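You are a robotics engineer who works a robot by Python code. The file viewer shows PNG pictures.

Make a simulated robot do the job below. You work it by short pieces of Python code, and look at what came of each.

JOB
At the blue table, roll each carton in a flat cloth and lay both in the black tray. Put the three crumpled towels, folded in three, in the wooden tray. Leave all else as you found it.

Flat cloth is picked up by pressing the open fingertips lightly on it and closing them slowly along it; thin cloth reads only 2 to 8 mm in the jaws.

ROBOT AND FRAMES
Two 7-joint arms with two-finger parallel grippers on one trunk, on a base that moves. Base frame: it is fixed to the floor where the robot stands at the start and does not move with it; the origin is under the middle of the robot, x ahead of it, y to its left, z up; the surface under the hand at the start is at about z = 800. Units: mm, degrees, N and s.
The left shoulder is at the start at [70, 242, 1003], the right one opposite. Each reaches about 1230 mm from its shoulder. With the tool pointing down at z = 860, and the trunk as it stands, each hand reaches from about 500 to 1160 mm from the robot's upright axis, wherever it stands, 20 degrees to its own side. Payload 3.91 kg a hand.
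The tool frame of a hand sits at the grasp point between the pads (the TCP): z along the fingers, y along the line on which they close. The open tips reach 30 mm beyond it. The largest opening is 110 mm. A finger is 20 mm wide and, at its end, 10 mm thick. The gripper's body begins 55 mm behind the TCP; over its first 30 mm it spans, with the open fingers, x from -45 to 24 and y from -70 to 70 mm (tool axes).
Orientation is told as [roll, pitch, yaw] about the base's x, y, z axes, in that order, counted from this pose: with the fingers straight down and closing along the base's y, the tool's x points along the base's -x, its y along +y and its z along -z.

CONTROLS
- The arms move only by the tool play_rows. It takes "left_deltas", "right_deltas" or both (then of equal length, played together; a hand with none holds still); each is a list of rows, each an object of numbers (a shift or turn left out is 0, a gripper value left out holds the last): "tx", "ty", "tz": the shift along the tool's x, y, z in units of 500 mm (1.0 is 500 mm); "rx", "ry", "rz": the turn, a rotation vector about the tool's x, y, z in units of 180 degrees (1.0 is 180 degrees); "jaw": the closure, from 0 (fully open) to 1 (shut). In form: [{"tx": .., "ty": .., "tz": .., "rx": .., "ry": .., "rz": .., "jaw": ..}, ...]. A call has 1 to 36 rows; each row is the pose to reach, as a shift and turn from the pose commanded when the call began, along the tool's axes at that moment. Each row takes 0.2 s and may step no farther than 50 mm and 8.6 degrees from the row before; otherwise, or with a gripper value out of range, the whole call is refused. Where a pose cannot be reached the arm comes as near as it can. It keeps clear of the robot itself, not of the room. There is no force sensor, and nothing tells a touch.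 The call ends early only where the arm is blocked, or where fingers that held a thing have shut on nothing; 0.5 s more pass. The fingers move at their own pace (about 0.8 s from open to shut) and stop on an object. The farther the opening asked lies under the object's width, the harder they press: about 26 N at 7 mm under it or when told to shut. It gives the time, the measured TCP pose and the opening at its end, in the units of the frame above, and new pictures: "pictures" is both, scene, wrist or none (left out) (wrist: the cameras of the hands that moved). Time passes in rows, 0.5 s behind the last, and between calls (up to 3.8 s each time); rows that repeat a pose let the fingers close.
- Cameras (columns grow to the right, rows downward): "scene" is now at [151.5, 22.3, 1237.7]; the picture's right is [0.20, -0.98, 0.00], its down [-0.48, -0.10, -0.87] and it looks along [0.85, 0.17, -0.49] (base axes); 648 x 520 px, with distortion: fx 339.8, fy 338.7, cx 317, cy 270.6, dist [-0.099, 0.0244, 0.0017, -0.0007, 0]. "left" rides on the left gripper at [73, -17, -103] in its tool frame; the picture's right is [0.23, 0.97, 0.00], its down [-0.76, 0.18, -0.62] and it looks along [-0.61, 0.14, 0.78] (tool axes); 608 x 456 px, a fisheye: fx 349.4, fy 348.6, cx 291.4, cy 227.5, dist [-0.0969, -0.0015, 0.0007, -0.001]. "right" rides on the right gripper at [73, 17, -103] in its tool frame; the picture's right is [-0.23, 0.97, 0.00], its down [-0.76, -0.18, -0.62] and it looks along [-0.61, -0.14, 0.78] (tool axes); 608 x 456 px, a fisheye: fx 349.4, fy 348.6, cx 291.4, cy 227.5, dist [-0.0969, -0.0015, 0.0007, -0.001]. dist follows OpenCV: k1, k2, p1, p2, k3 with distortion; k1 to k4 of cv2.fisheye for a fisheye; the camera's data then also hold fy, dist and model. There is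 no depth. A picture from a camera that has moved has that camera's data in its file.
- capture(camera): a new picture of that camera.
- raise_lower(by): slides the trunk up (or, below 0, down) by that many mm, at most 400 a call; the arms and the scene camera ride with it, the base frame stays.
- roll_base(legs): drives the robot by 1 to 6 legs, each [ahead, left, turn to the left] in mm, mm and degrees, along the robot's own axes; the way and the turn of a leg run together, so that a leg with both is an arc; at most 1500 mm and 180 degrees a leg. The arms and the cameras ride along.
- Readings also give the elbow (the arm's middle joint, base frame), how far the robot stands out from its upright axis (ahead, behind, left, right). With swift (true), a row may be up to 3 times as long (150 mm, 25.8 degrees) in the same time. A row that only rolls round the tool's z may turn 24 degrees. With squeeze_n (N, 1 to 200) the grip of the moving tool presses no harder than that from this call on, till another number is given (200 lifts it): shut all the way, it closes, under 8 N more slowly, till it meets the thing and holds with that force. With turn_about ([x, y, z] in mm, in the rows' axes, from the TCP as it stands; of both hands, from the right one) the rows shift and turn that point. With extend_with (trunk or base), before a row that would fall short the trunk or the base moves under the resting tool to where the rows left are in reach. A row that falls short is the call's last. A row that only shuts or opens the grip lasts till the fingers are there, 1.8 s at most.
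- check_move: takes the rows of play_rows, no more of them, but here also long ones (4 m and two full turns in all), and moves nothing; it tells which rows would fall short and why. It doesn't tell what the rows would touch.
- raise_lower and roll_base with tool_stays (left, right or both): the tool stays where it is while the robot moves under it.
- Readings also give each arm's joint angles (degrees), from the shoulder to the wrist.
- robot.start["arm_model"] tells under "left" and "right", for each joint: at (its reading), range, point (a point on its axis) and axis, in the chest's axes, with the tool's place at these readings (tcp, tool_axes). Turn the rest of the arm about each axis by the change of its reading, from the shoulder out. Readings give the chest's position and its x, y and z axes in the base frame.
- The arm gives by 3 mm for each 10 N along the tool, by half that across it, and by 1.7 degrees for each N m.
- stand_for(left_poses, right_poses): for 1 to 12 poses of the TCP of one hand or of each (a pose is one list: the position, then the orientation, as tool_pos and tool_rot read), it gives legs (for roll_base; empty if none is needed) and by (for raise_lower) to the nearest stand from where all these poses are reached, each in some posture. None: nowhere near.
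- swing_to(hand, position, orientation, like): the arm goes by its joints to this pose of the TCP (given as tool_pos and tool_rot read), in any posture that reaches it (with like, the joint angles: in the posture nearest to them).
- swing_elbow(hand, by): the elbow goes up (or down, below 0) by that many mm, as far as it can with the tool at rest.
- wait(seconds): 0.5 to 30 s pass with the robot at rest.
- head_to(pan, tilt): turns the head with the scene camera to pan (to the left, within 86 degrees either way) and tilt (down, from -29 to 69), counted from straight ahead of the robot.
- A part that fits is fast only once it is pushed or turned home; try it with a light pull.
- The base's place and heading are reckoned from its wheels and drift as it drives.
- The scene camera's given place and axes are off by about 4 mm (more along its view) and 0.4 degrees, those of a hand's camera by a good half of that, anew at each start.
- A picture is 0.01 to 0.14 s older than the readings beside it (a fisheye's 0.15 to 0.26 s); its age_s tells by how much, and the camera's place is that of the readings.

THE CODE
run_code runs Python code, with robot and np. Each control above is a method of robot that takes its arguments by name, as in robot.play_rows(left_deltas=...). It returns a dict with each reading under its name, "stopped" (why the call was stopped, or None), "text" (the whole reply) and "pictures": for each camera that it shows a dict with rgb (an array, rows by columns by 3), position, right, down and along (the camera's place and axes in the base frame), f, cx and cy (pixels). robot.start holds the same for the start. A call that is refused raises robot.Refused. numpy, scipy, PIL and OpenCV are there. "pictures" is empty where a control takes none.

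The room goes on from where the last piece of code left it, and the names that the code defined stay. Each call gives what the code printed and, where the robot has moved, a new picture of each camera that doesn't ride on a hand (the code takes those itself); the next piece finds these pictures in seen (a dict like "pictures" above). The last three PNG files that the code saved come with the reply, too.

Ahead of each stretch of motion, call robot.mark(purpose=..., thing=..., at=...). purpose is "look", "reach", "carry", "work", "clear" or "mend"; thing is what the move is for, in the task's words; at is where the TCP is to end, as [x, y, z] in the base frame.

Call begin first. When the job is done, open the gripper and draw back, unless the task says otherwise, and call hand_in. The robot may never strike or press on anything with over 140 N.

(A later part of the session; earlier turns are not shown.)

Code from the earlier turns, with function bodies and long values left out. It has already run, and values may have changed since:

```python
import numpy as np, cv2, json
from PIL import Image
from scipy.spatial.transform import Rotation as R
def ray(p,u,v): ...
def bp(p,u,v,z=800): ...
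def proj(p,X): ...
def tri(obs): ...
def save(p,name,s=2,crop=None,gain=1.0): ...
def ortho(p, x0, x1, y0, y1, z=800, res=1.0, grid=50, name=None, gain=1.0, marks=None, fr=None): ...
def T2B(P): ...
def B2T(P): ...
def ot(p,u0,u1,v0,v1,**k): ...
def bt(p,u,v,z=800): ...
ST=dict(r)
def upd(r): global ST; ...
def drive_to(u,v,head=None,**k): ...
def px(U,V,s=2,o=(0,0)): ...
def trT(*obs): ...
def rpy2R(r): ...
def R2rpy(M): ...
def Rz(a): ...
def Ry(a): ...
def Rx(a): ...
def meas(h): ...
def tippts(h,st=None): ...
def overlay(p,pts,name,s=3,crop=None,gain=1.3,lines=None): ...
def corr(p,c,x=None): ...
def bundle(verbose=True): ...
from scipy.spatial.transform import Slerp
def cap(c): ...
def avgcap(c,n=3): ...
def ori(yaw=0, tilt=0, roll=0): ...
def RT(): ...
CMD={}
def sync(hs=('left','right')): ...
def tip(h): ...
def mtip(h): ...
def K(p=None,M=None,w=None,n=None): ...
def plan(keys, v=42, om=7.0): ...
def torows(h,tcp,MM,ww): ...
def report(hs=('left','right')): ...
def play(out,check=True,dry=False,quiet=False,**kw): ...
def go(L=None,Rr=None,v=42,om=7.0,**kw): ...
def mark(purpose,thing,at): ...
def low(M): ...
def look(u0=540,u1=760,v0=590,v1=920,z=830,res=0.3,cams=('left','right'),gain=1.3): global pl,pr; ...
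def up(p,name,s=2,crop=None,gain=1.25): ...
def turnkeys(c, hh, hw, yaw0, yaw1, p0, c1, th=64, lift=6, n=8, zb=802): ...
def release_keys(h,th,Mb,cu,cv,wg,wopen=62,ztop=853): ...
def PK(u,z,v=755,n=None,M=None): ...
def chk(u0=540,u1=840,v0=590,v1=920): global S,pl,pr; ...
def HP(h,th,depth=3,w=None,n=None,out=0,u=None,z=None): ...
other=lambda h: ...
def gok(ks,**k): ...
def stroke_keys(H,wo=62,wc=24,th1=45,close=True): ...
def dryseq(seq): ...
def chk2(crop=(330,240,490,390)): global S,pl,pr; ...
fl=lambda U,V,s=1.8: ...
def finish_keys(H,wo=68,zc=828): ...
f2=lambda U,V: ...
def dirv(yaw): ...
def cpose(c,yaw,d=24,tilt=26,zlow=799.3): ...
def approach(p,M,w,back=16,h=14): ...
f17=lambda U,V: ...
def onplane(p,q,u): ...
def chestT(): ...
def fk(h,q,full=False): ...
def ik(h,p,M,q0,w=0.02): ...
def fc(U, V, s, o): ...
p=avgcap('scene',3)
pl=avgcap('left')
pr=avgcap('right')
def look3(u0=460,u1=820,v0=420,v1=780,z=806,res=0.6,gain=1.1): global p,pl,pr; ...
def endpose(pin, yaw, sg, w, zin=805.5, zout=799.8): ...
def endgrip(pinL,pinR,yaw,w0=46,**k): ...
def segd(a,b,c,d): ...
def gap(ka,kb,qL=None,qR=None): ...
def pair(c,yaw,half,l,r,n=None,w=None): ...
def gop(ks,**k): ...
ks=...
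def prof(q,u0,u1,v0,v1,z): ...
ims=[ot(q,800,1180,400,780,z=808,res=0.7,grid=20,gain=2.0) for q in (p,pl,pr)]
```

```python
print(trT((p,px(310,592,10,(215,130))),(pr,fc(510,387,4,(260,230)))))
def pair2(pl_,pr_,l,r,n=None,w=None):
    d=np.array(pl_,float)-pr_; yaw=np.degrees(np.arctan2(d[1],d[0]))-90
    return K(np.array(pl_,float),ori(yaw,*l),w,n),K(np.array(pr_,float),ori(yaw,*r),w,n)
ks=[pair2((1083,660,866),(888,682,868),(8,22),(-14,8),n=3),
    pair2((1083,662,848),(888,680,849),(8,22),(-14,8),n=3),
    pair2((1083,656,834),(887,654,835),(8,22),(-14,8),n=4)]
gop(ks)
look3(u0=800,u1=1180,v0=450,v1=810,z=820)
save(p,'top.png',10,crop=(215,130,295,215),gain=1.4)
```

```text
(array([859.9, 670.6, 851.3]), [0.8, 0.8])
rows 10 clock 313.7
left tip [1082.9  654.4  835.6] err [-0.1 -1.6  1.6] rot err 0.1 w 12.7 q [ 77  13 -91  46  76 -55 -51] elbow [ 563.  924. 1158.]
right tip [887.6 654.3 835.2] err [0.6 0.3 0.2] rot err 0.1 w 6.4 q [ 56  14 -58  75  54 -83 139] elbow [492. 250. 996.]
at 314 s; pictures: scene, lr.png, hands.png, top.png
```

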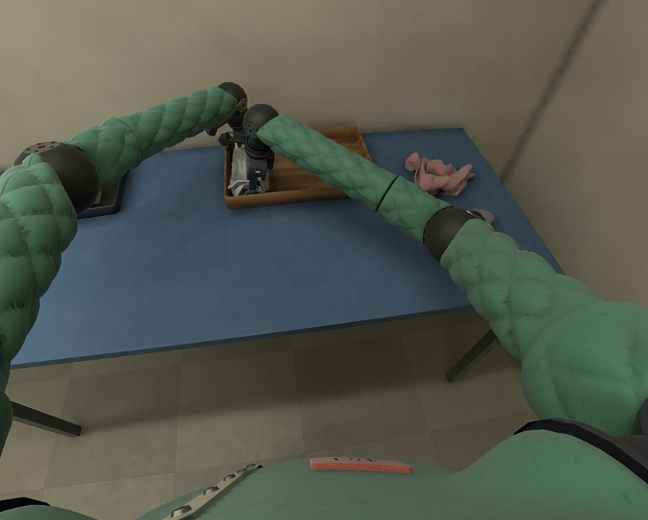

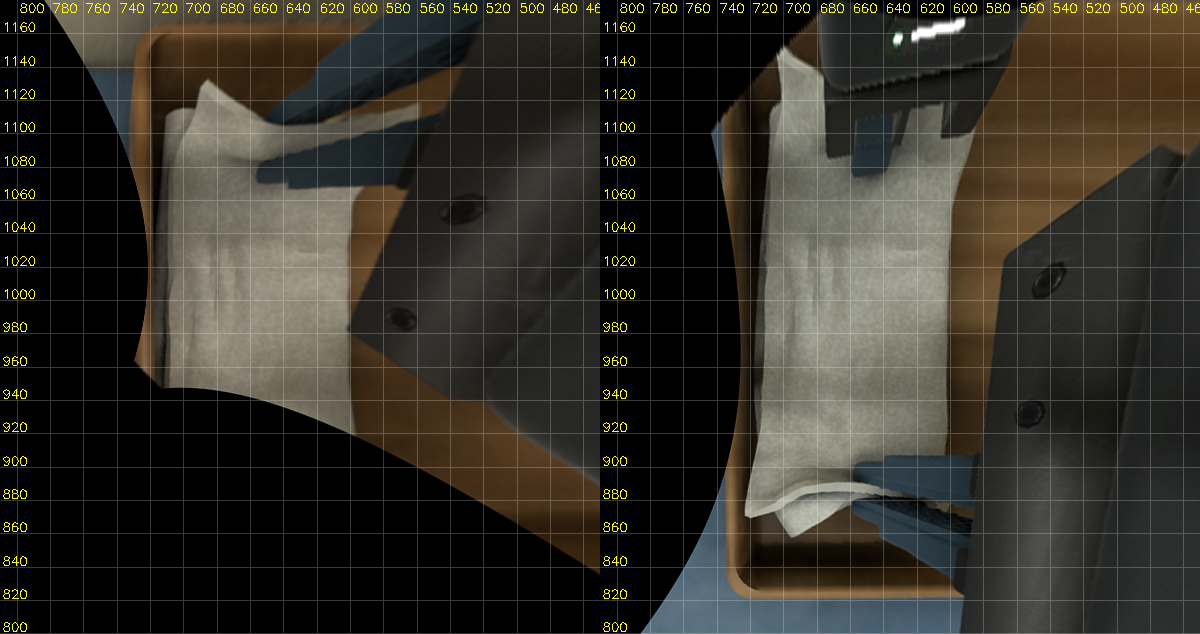

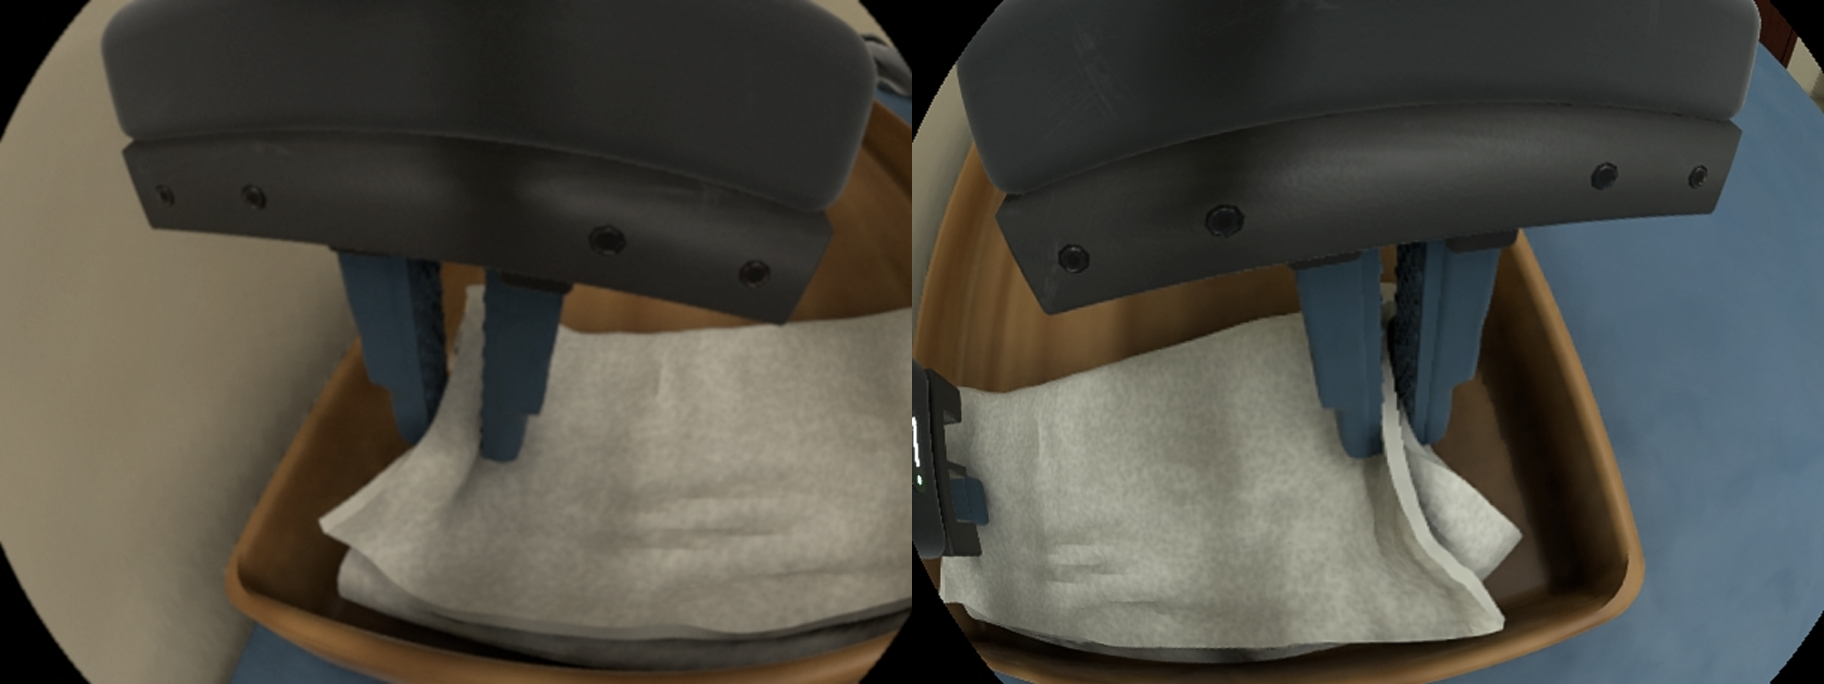

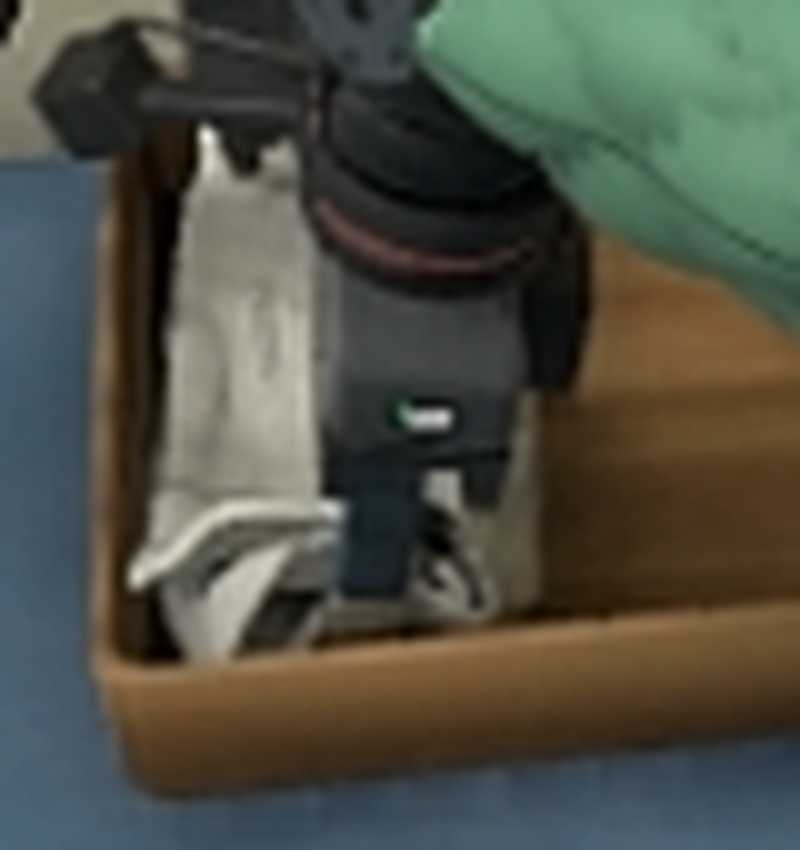

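```python
gop([pair2((1084,650,828),(887,645,826),(4,20),(-8,8),n=3)],quiet=True)
mark('clear','white towel',(960,650,900))
a=CMD['left'][1].copy(); b=CMD['right'][1].copy()
go([K((1088,650,829),w=32,n=4),K((1090,650,850),w=36,n=3),K((1060,680,905),ori(-90,20,22),w=36,n=3)],
   [K((886,645,826),w=30,n=4),K((884,645,850),w=32,n=3),K((865,610,905),ori(-80,-15,8),w=36,n=3)])
look3(u0=800,u1=1180,v0=450,v1=810,z=820)
save(p,'top.png',10,crop=(215,130,295,215),gain=1.4)
```

```text
rows 10 clock 318.0
left tip [1059.4  679.3  907.5] err [-0.6 -0.7  2.5] rot err 0.4 w 35.9 q [ 77  23 -85  59  82 -54 -51] elbow [ 542. 1013. 1172.]
right tip [864.5 610.5 905.9] err [-0.5  0.5  0.9] rot err 0.4 w 35.8 q [ 57  19 -56  83  61 -89 131] elbow [ 491.  200. 1017.]
at 318 s; pictures: scene, lr.png, hands.png, top.png
```

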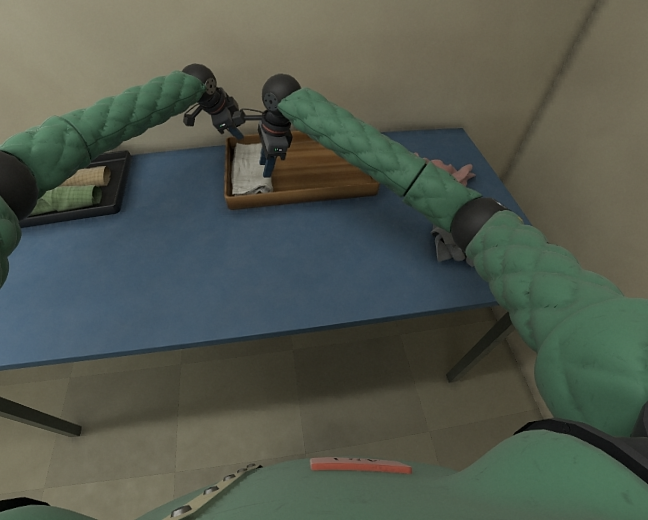

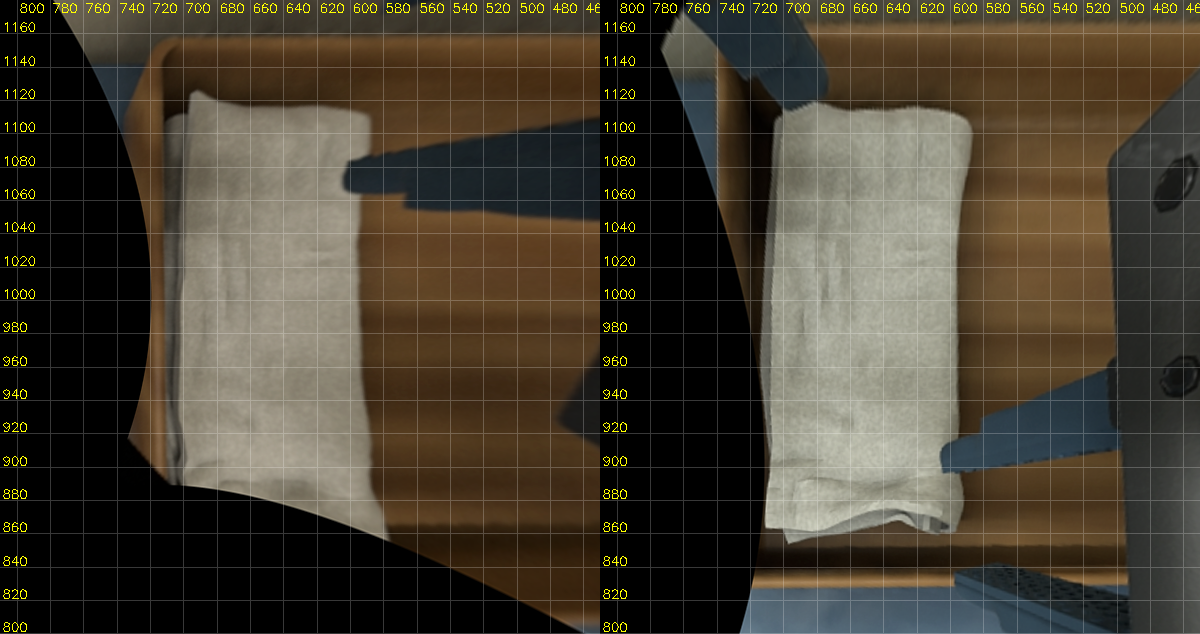

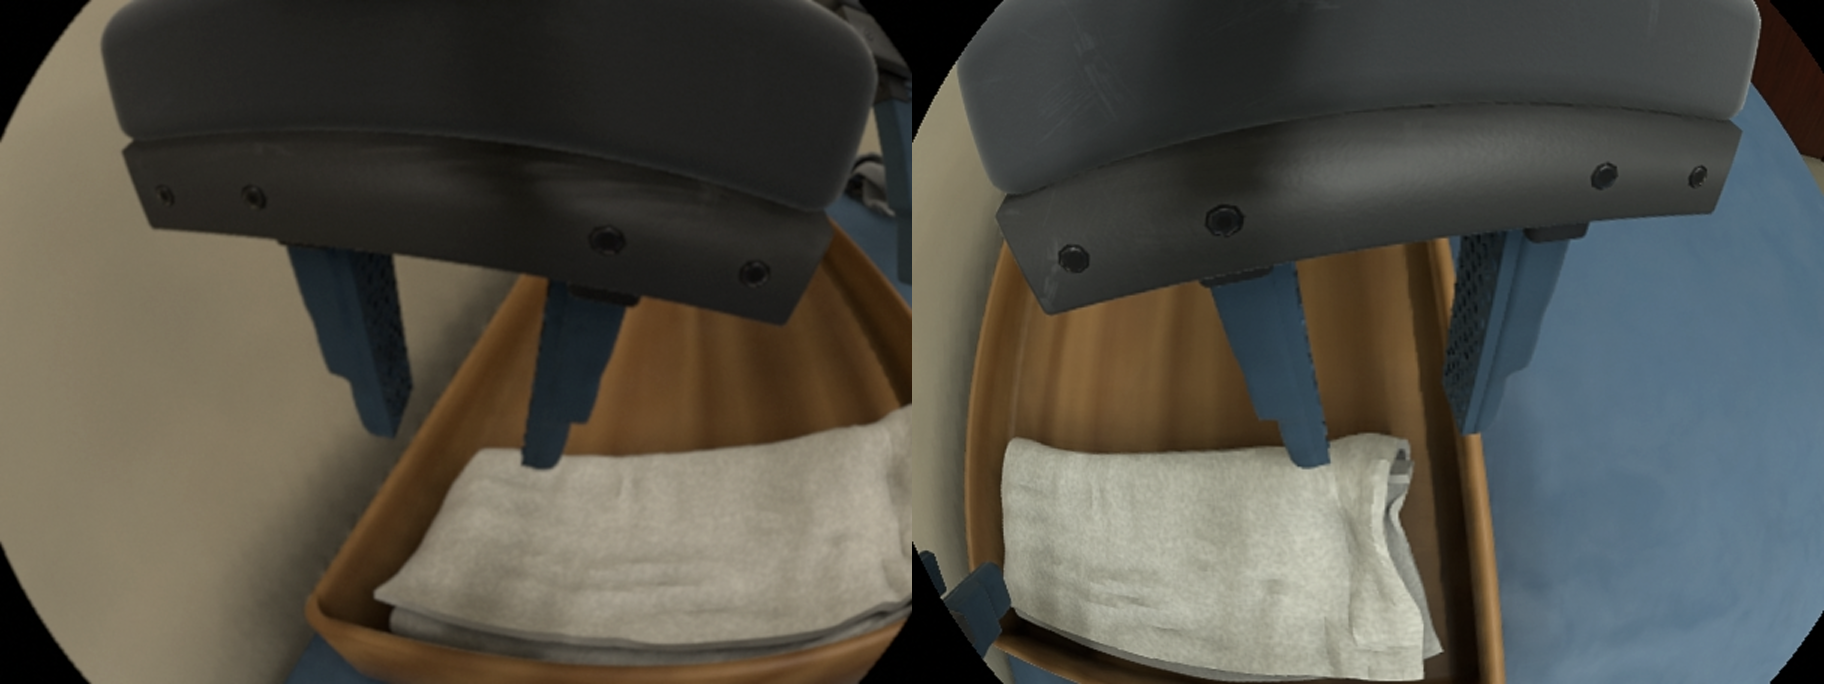

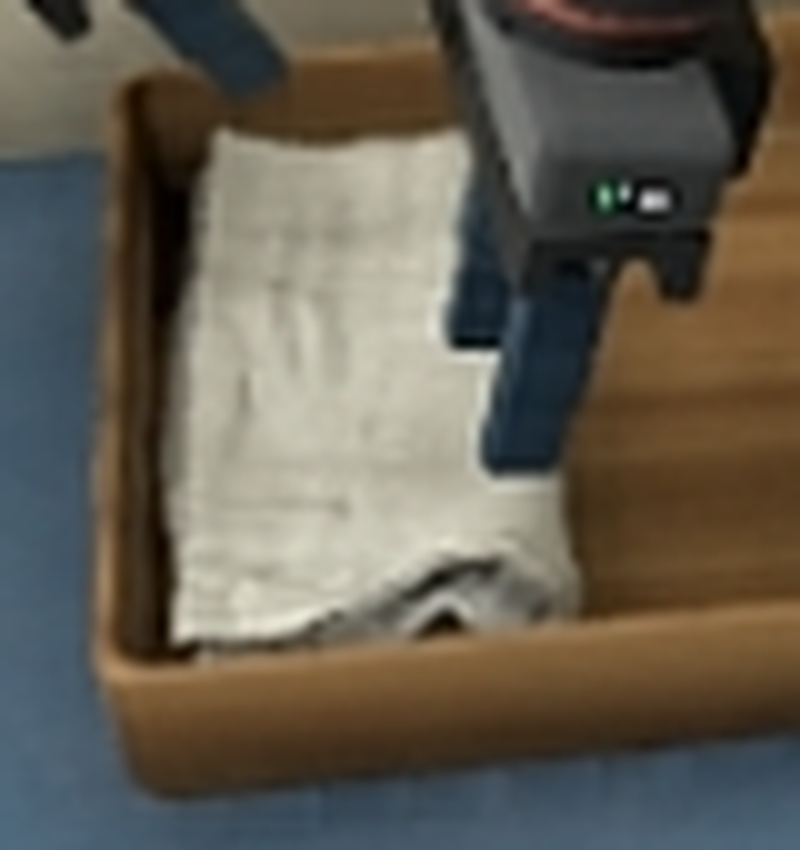

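```python
up(pr,'r.png',6,crop=(270,270,390,456),gain=1.2)
print(trT((p,px(492,553,10,(215,130))),(pr,fl(1386-912,462,1.5))))
print(trT((p,px(178,640,10,(215,130))),(pr,fl(1424-912,676,1.5))))
print(trT((p,px(220,132,10,(215,130))),(pl,fl(377,598,1.5))))
```

```text
(array([868.5, 615.7, 853.1]), [3.9, 3.9])
(array([862.8, 707.4, 835.9]), [2.2, 2.2])
(array([1114.7,  700.6,  832.4]), [1.8, 1.8])
at 318 s; pictures: r.png
```

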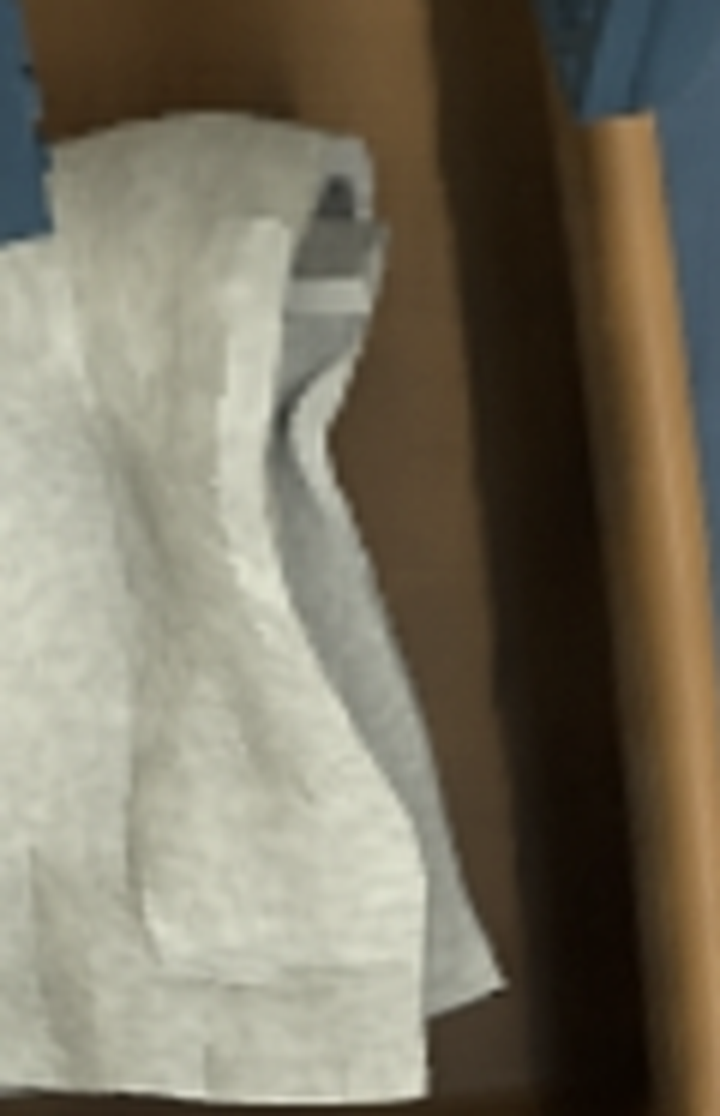

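```python
mark('work','white towel',(872,622,824))
Rk=[K((905,628,850),ori(-80,-8,6),w=12,n=4),K((892,627,829),ori(-80,-4,4),n=3),K((872,621,823),ori(-80,-2,2),n=4),K((871,618,823),n=1),K((872,612,872),n=3)]
Lk=[K((1010,740,940),ori(-90,22,14),n=4),K((950,780,960),ori(-90,24,8),n=3),K((870,810,975),ori(-90,26,2),n=4),K((850,815,978),n=1),K((790,830,985),ori(-88,28,0),n=3)]
go(Lk,Rk,quiet=True)
mark('reach','grey towel',(680,290,960))
Rk=[K((810,500,925),ori(-65,0,0),w=24),K((690,300,960),ori(-45,0,0),w=40)]
Lk=[K((730,845,990),ori(-86,32,0),w=40),K((650,860,995),ori(-84,40,0),w=40)]
go(Lk,Rk,dry=True); go(Lk,Rk)
upd(robot.head_to(pan=-25,tilt=50))
p=avgcap('scene',4); pr=avgcap('right')
save(p,'s.png',2); up(pr,'r.png',2)
```

```text
CHECK: 10 every row is in reach
rows 10 clock 324.2
left tip [650.1 860.2 995. ] err [ 0.1  0.2 -0. ] rot err 0.3 w 38.9 q [ 68  70 -77 116 108 -57 -48] elbow [ 251. 1330. 1205.]
right tip [690.3 300.4 961. ] err [0.3 0.4 1. ] rot err 0.2 w 39.6 q [  56   53  -57  112   72 -101   96] elbow [ 345.  -61. 1099.]
at 325 s; pictures: scene, s.png, r.png
```

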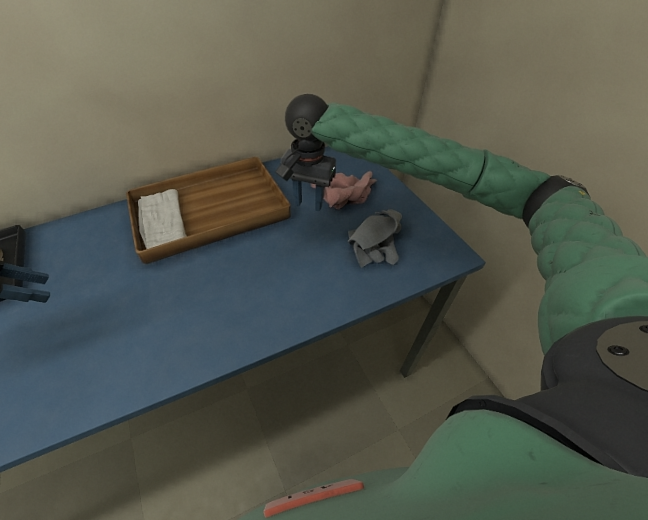

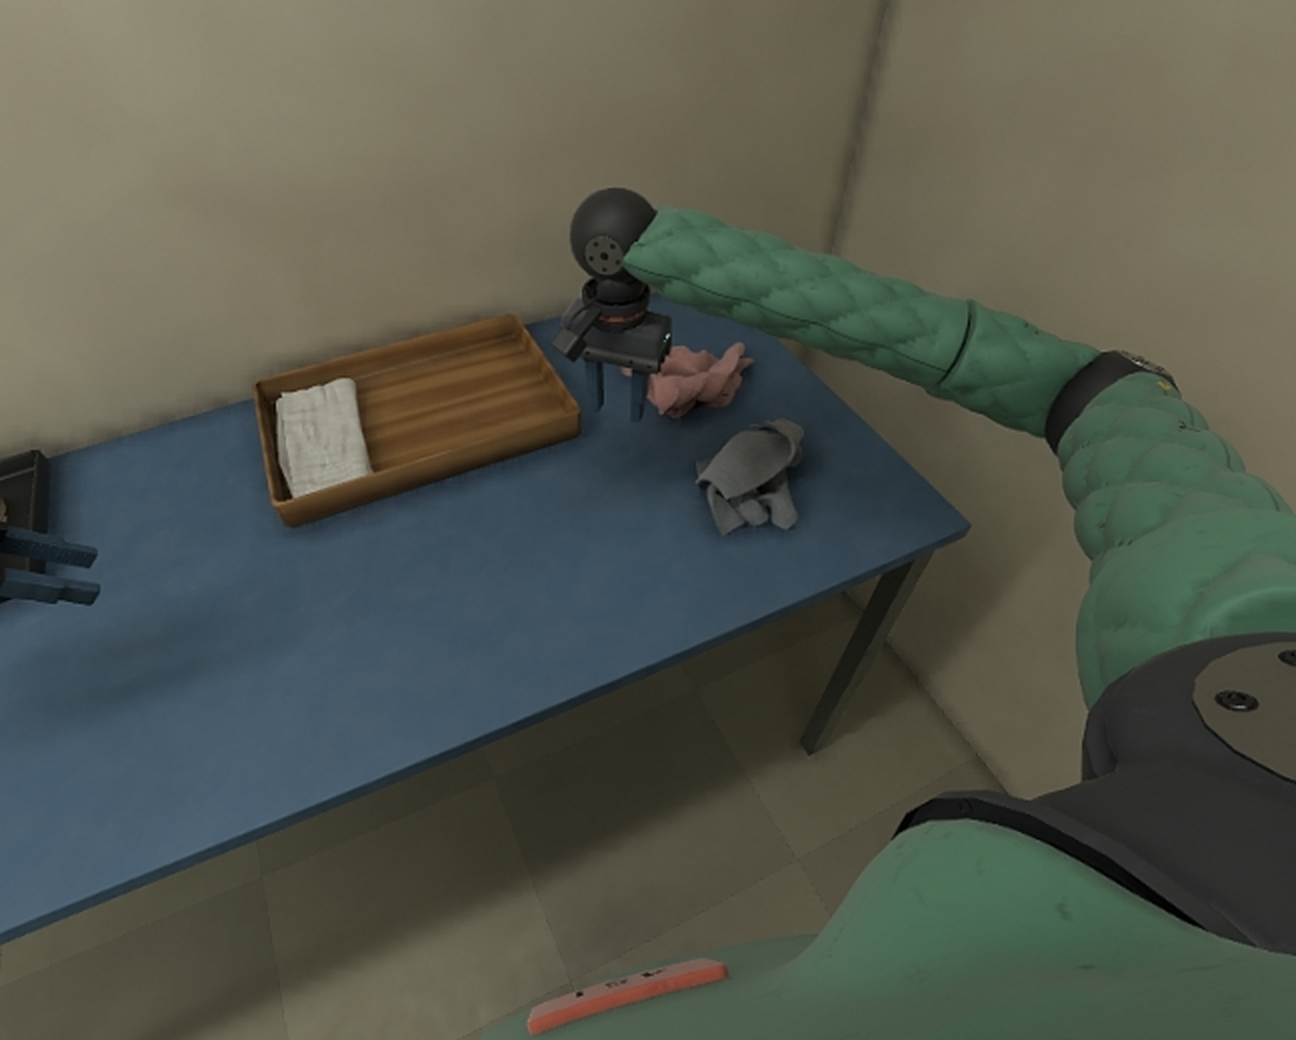

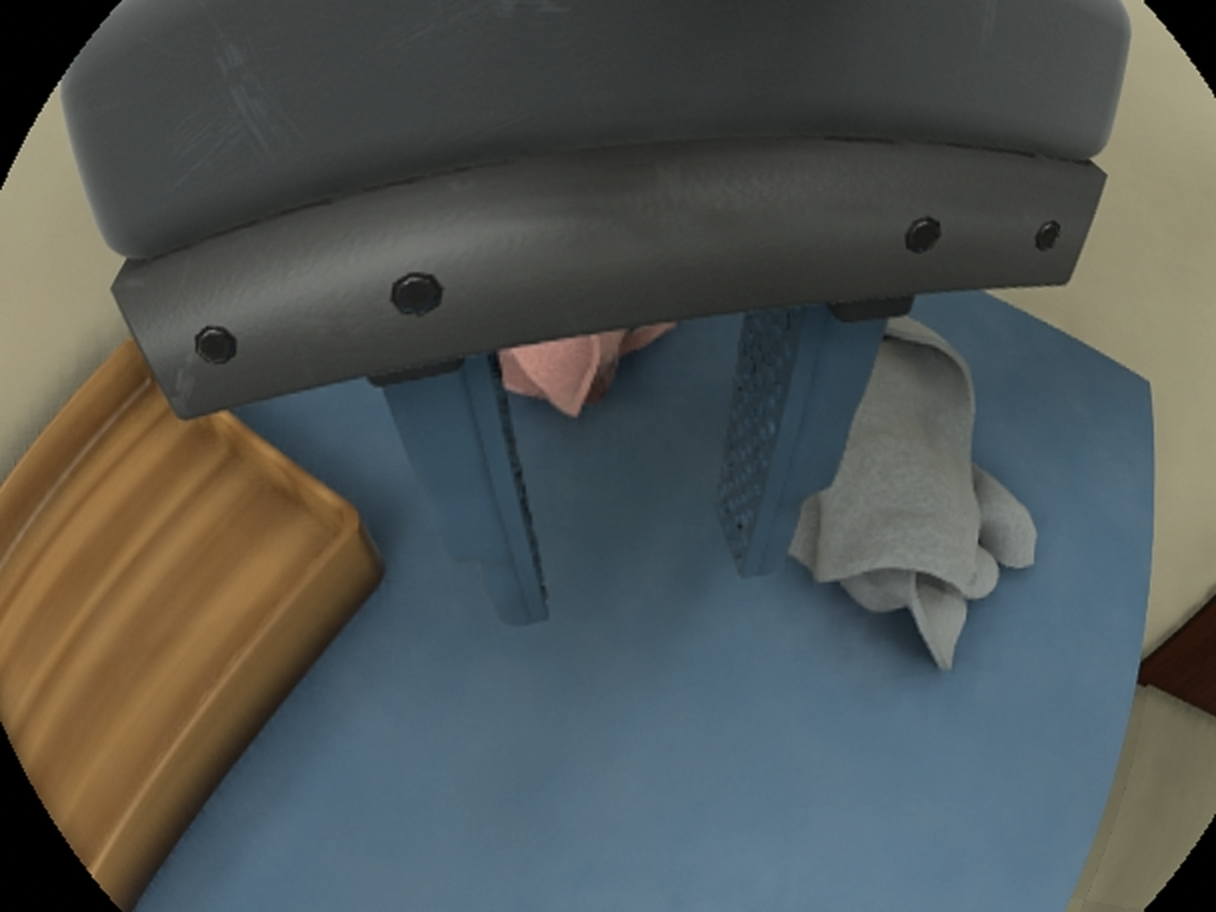

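```python
p=avgcap('scene',8); pr=avgcap('right',6)
save(p,'s.png',13,crop=(338,200,412,276),gain=1.9)
up(pr,'r.png',5.5,crop=(380,150,530,345),gain=1.7)
pl=avgcap('left',4); up(pl,'l.png',2)
```

```text
at 325 s; pictures: s.png, r.png, l.png
```

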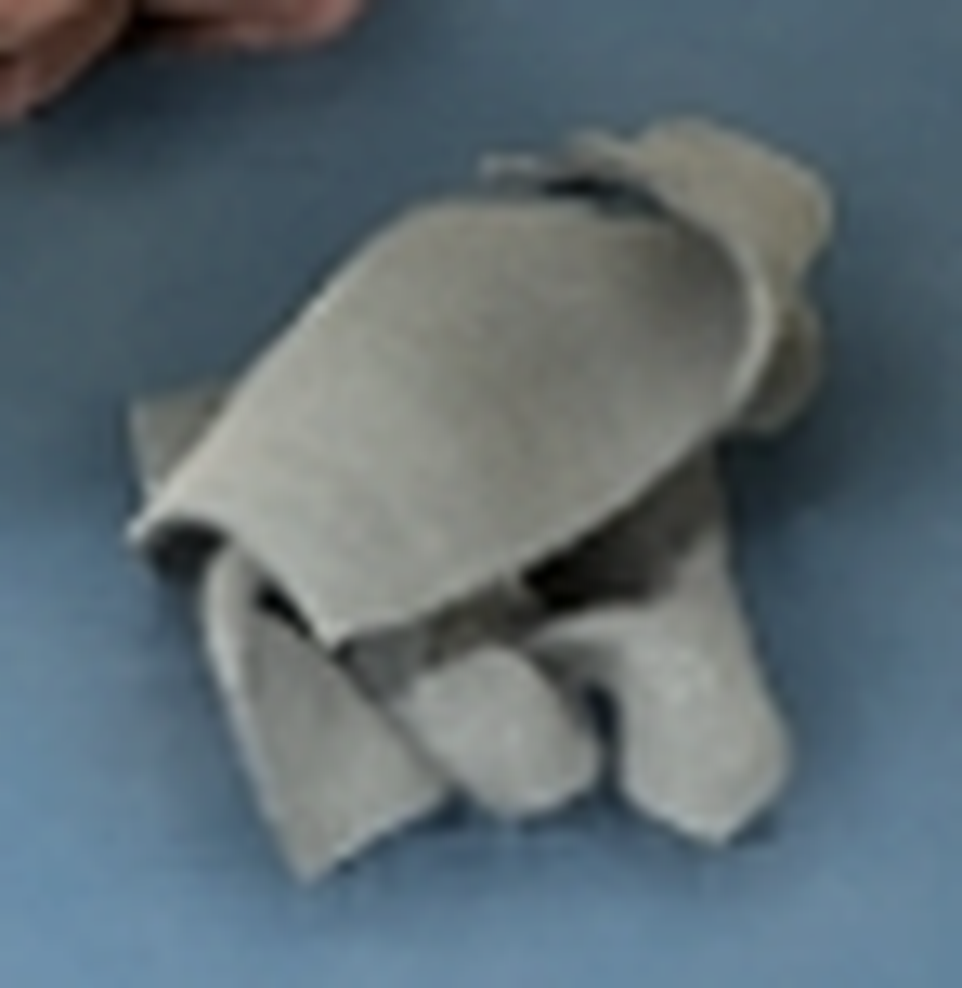

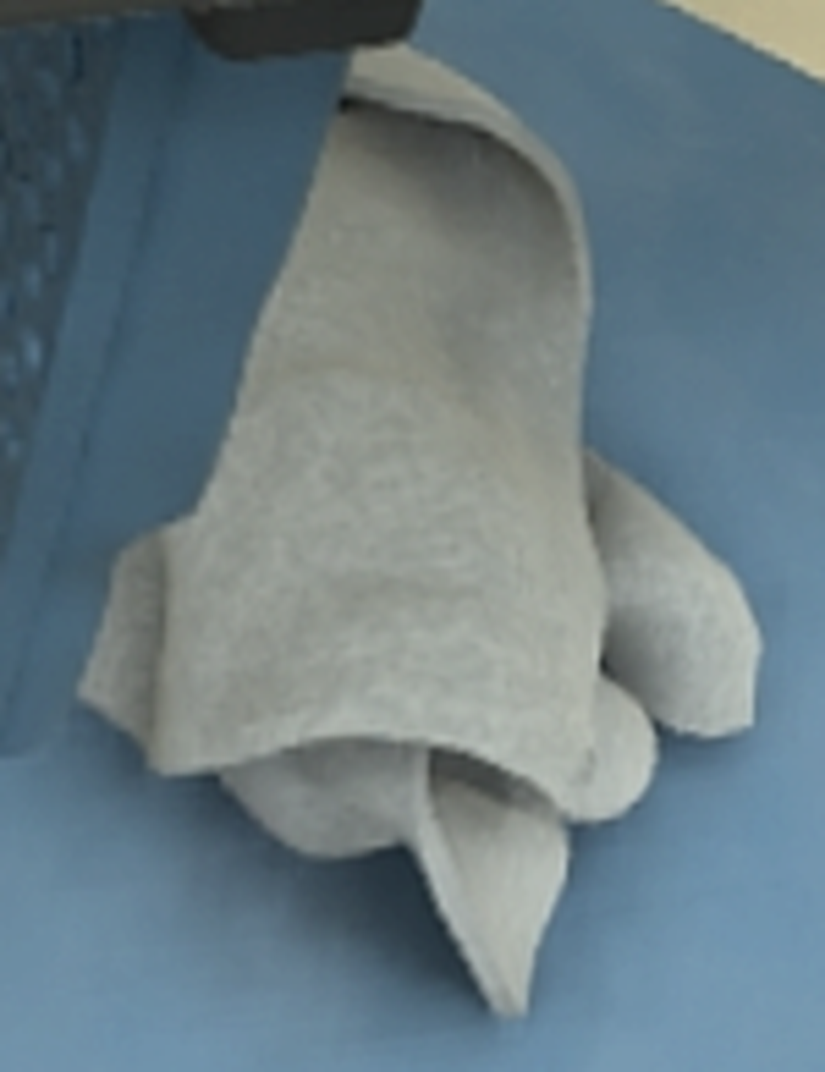

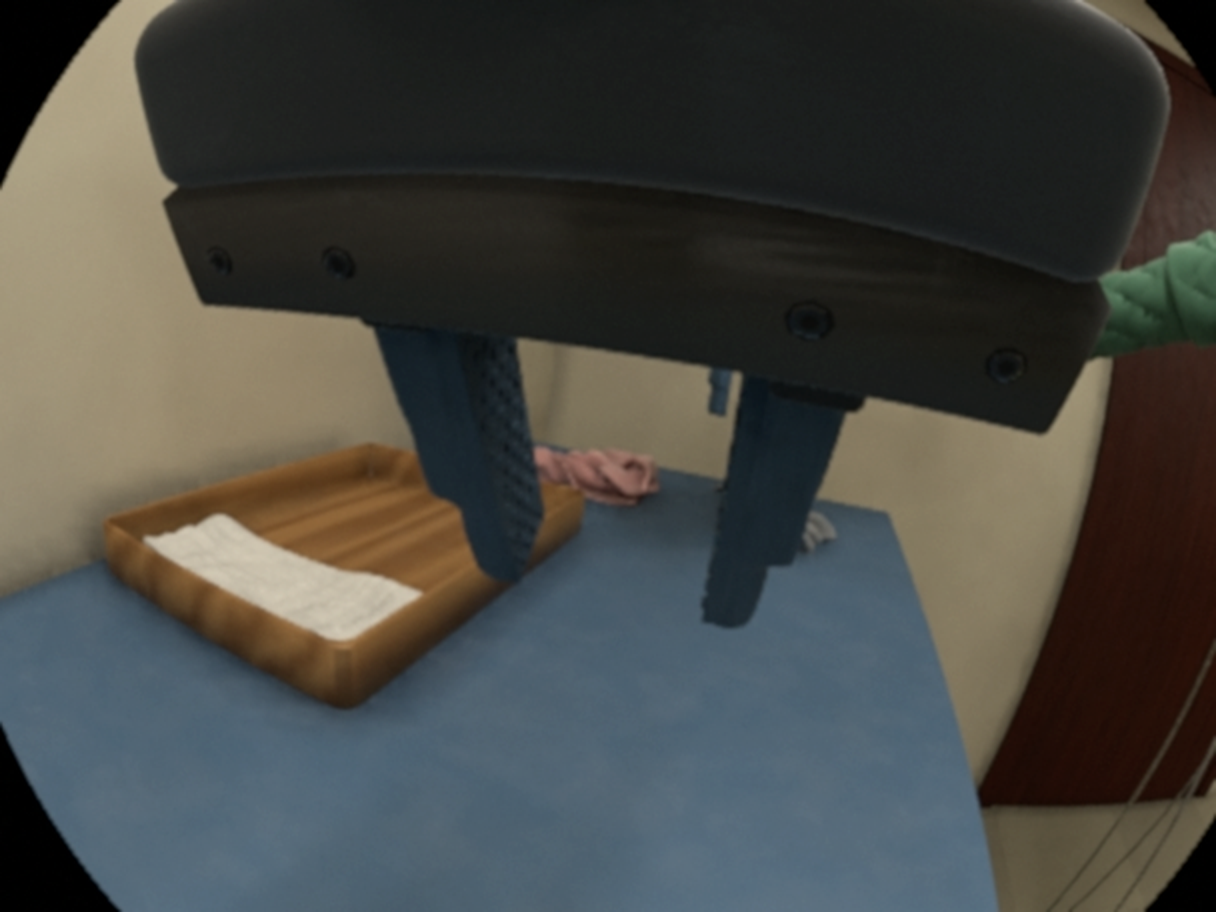

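```python
S=lambda U,V:(p,px(U,V,13,(338,200))); H=lambda U,V:(pr,fc(U,V,5.5,(380,150)))
print('top corner',trT(S(332,640),H(565,812)))
print('top fold left',trT(S(130,538),H(155,770)))
print('low corner',trT(S(305,882),H(512,1017)))
print('left tab',trT(S(132,408),H(80,692)))
print('right lobe',trT(S(720,843),H(752,730)))
def epi(A,curveB,pB):
    # best match of observation A along a polyline of pixels in pB
    c=np.array(curveB,float); t=np.linspace(0,len(c)-1,200); pts=np.stack([np.interp(t,np.arange(len(c)),c[:,i]) for i in (0,1)],1)
    res=[tri([(A[0],)+tuple(A[1]),(pB,)+tuple(q)]) for q in pts]; i=int(np.argmin([max(r[1]) for r in res]))
    return B2T(res[i][0]).round(),res[i][1]
e1=[H(*q)[1] for q in [(565,812),(520,785),(470,758),(420,742),(360,735),(300,745),(230,768),(155,772)]]
for q in [(300,600),(270,565),(230,530),(195,515)]: print('edge1',epi(S(*q),e1,pr))
e2=[H(*q)[1] for q in [(565,812),(595,760),(600,680),(607,600),(588,500),(585,400),(592,290),(578,200)]]
for q in [(400,622),(480,587),(560,545),(660,480),(745,400)]: print('edge2',epi(S(*q),e2,pr))
e3=[H(*q)[1] for q in [(505,1015),(460,930),(425,850),(422,760)]]
for q in [(270,790),(240,710),(215,640)]: print('edge3',epi(S(*q),e3,pr))
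e4=[H(*q)[1] for q in [(520,1015),(540,940),(567,875),(567,825)]]
for q in [(360,845),(440,800)]: print('edge4',epi(S(*q),e4,pr))
```

```text
top corner (array([594.9, 191.5, 853.1]), [0.4, 0.4])
top fold left (array([658.1, 200.3, 827.4]), [0.7, 0.7])
low corner (array([578.9, 199.8, 801.6]), [0.6, 0.6])
left tab (array([674.4, 197.2, 844.2]), [6.4, 6.4])
right lobe (array([548.6, 120.4, 806.2]), [0.1, 0.1])
edge1 (array([606., 192., 855.]), [0.0, 0.0])
edge1 (array([612., 196., 860.]), [0.0, 0.0])
edge1 (array([612., 207., 875.]), [0.0, 0.0])
edge1 (array([634., 200., 856.]), [0.0, 0.0])
edge2 (array([594., 176., 853.]), [0.0, 0.0])
edge2 (array([597., 155., 851.]), [0.0, 0.0])
edge2 (array([604., 131., 847.]), [0.0, 0.0])
edge2 (array([612., 101., 846.]), [0.1, 0.1])
edge2 (array([619.,  77., 853.]), [0.1, 0.1])
edge3 (array([591., 203., 818.]), [0.0, 0.0])
edge3 (array([602., 206., 833.]), [0.0, 0.0])
edge3 (array([610., 208., 846.]), [0.0, 0.0])
edge4 (array([580., 187., 806.]), [0.0, 0.0])
edge4 (array([581., 168., 809.]), [0.0, 0.0])
at 325 s; pictures: none, as the robot has not moved
```

```python
cG=np.array([595,191.5,853.])
for ay in (-40,-25,-10):
    for nm,M in (('camR',ori(ay+90,0,-66)),('camL',ori(ay-90,0,66))):
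        pt=cG+26*dirv(-40)
        q,e=ik('right',pt,M,ST['right_joint angles'])
        P,_=fk('right',q,True)
        print(ay,nm,q.round(),round(e,1),'elbow',P[3].round(), 'turn',np.degrees(R.from_matrix(CMD['right'][1].T@M).magnitude()).round())
        go(None,[K(pt-45*dirv(ay)+[0,0,25],M,w=26),K(pt,M)],om=8,dry=True)
```

```text
-40 camR [  61.   63. -101.  126.   -4.  -99.   28.] 0.0 elbow [ 279. -119. 1139.] turn 111.0
CHECK: 16 every row is in reach
-40 camL [  2.  46. -29. 126. -24. -89. 170.] 0.0 elbow [ 92. -31. 895.] turn 104.0
CHECK: 15 every row is in reach
-25 camR [ 53.  70. -94. 128. -13. -82.  20.] 0.0 elbow [ 218. -146. 1141.] turn 122.0
CHECK: 18 every row is in reach
-25 camL [ -2.  55. -28. 128. -19. -74. 170.] 0.0 elbow [ 67. -82. 950.] turn 93.0
CHECK: 14 every row is in reach
-10 camR [ 46.  75. -88. 128. -20. -64.  15.] 0.0 elbow [ 168. -166. 1160.] turn 134.0
CHECK: 19 every row is in reach
-10 camL [-15.  20.   6. 128.   1. -50. 112.] 0.0 elbow [-54. 156. 782.] turn 84.0
CHECK: 13 every row is in reach
at 325 s; pictures: scene
```

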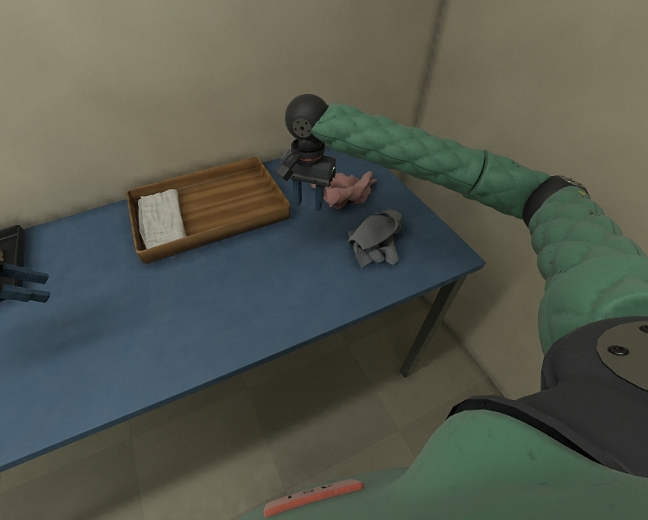

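```python
MG=ori(60,0,-66)
mark('reach','grey towel',(612,176,851))
Mm=R.from_matrix(CMD['right'][1]); Mmid=Slerp([0,1],R.from_matrix([CMD['right'][1],MG]))(0.75).as_matrix()
Rk=[K((565,235,895),Mmid,w=30),K((578,199,858),MG,w=26,n=5)]
go(None,Rk,om=8)
pr2=avgcap('right',4); p2=avgcap('scene',4)
up(pr2,'r.png',2,gain=1.5); save(p2,'s.png',8,crop=(310,190,430,300),gain=1.7)
```

```text
rows 17 clock 330.0
right tip [579.1 198.6 858.6] err [ 1.1 -0.4  0.6] rot err 0.2 w 26.7 q [  62   67 -107  132  -12  -94   26] elbow [ 251. -134. 1157.]
at 330 s; pictures: scene, r.png, s.png
```

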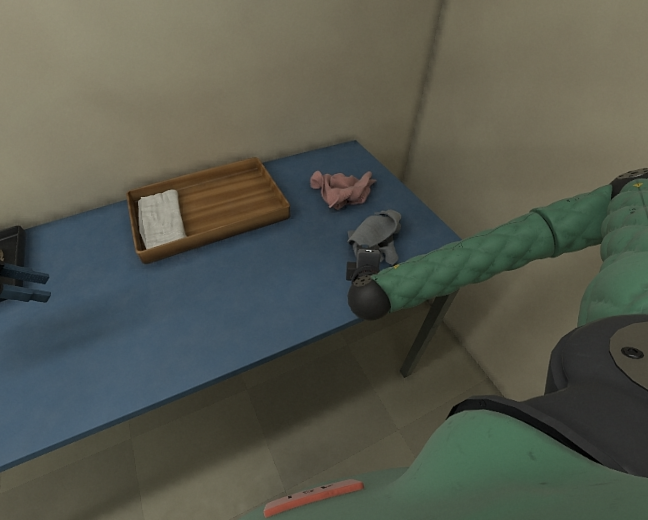

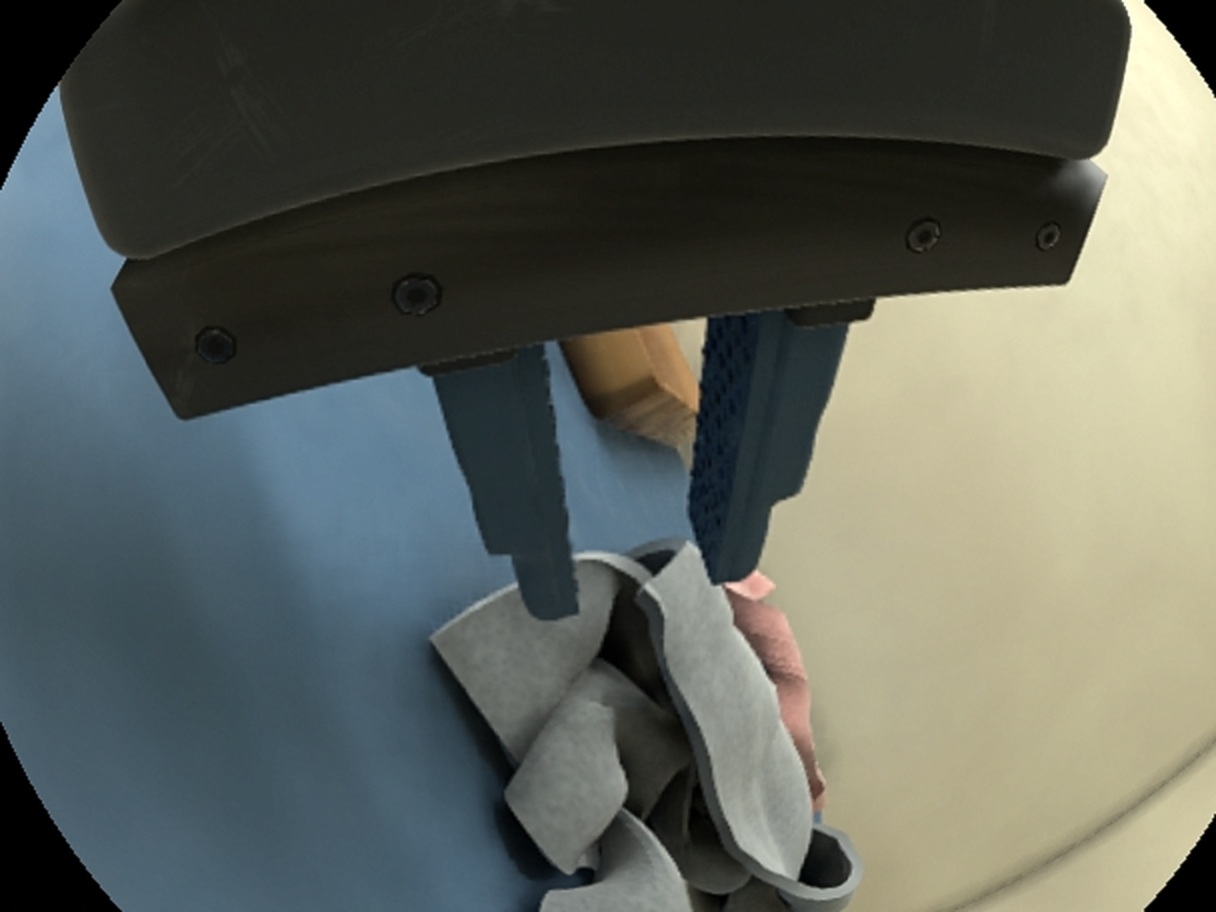

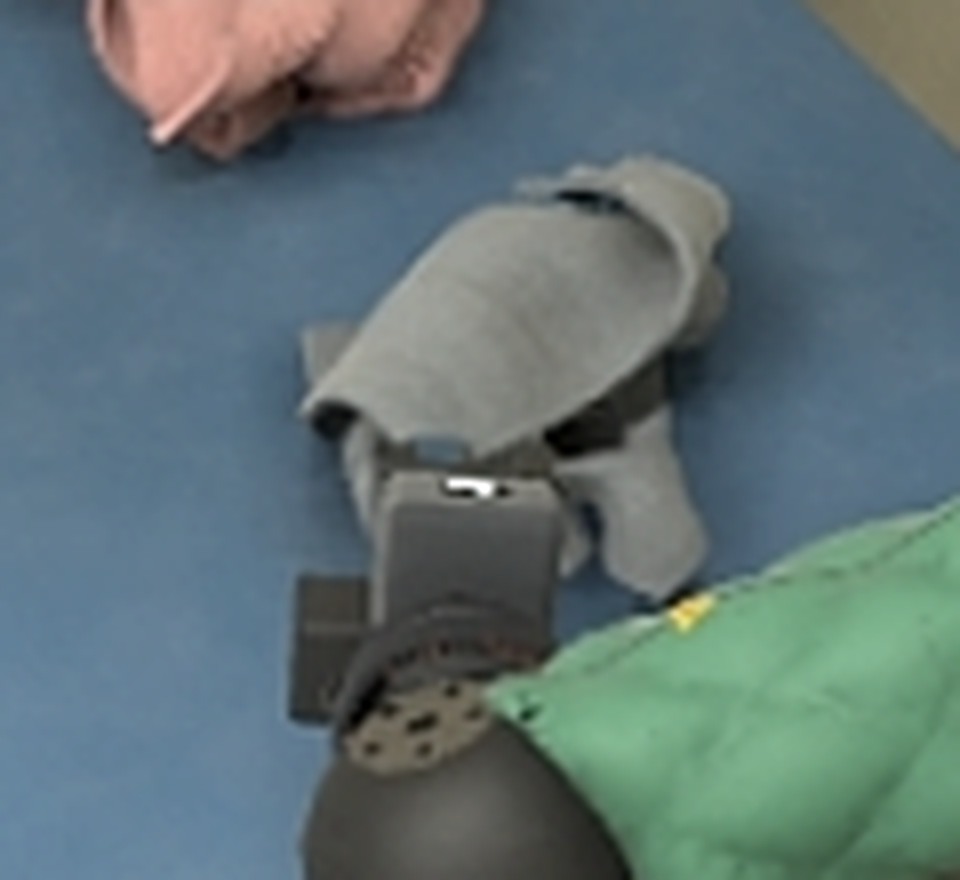

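```python
print(trT(S(332,640),H(565,812),(pr2,f2(642,590))))
print(trT(S(305,882),H(512,1017),(pr2,f2(432,638))))
e=[f2(*q) for q in [(642,590),(660,615),(663,655),(680,695),(700,740),(715,790),(735,840)]]
for q in [(400,622),(480,587),(560,545)]: print('edge2',epi(S(*q),e,pr2))
e=[f2(*q) for q in [(642,590),(665,572),(688,543)]]
for q in [(520,785),(470,758),(420,742)]: print('edge1',epi(H(*q),e,pr2))
```

```text
(array([595. , 191.5, 852.3]), [0.9, 0.2, 0.9])
(array([578.8, 200. , 802.1]), [0.7, 0.6, 0.2])
edge2 (array([597., 174., 849.]), [0.0, 0.0])
edge2 (array([599., 154., 849.]), [0.0, 0.0])
edge2 (array([605., 130., 845.]), [0.0, 0.0])
edge1 (array([604., 194., 856.]), [0.0, 0.0])
edge1 (array([615., 197., 862.]), [0.1, 0.1])
edge1 (array([623., 197., 860.]), [0.0, 0.0])
at 330 s; pictures: none, as the robot has not moved
```

```python
go(None,[K((598,188,856),n=2),K((617,174,854),n=3),K(n=1),K(w=0,n=4),K(n=1)],squeeze_n=200)
pr2=avgcap('right',3); up(pr2,'r.png',2,gain=1.5)
```

```text
rows 11 clock 333.4
right tip [618.6 173.5 855.1] err [ 1.6 -0.5  1.1] rot err 0.3 w 4.2 q [  64   68 -106  128  -10  -89   25] elbow [ 252. -136. 1167.]
at 333 s; pictures: scene, r.png
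```

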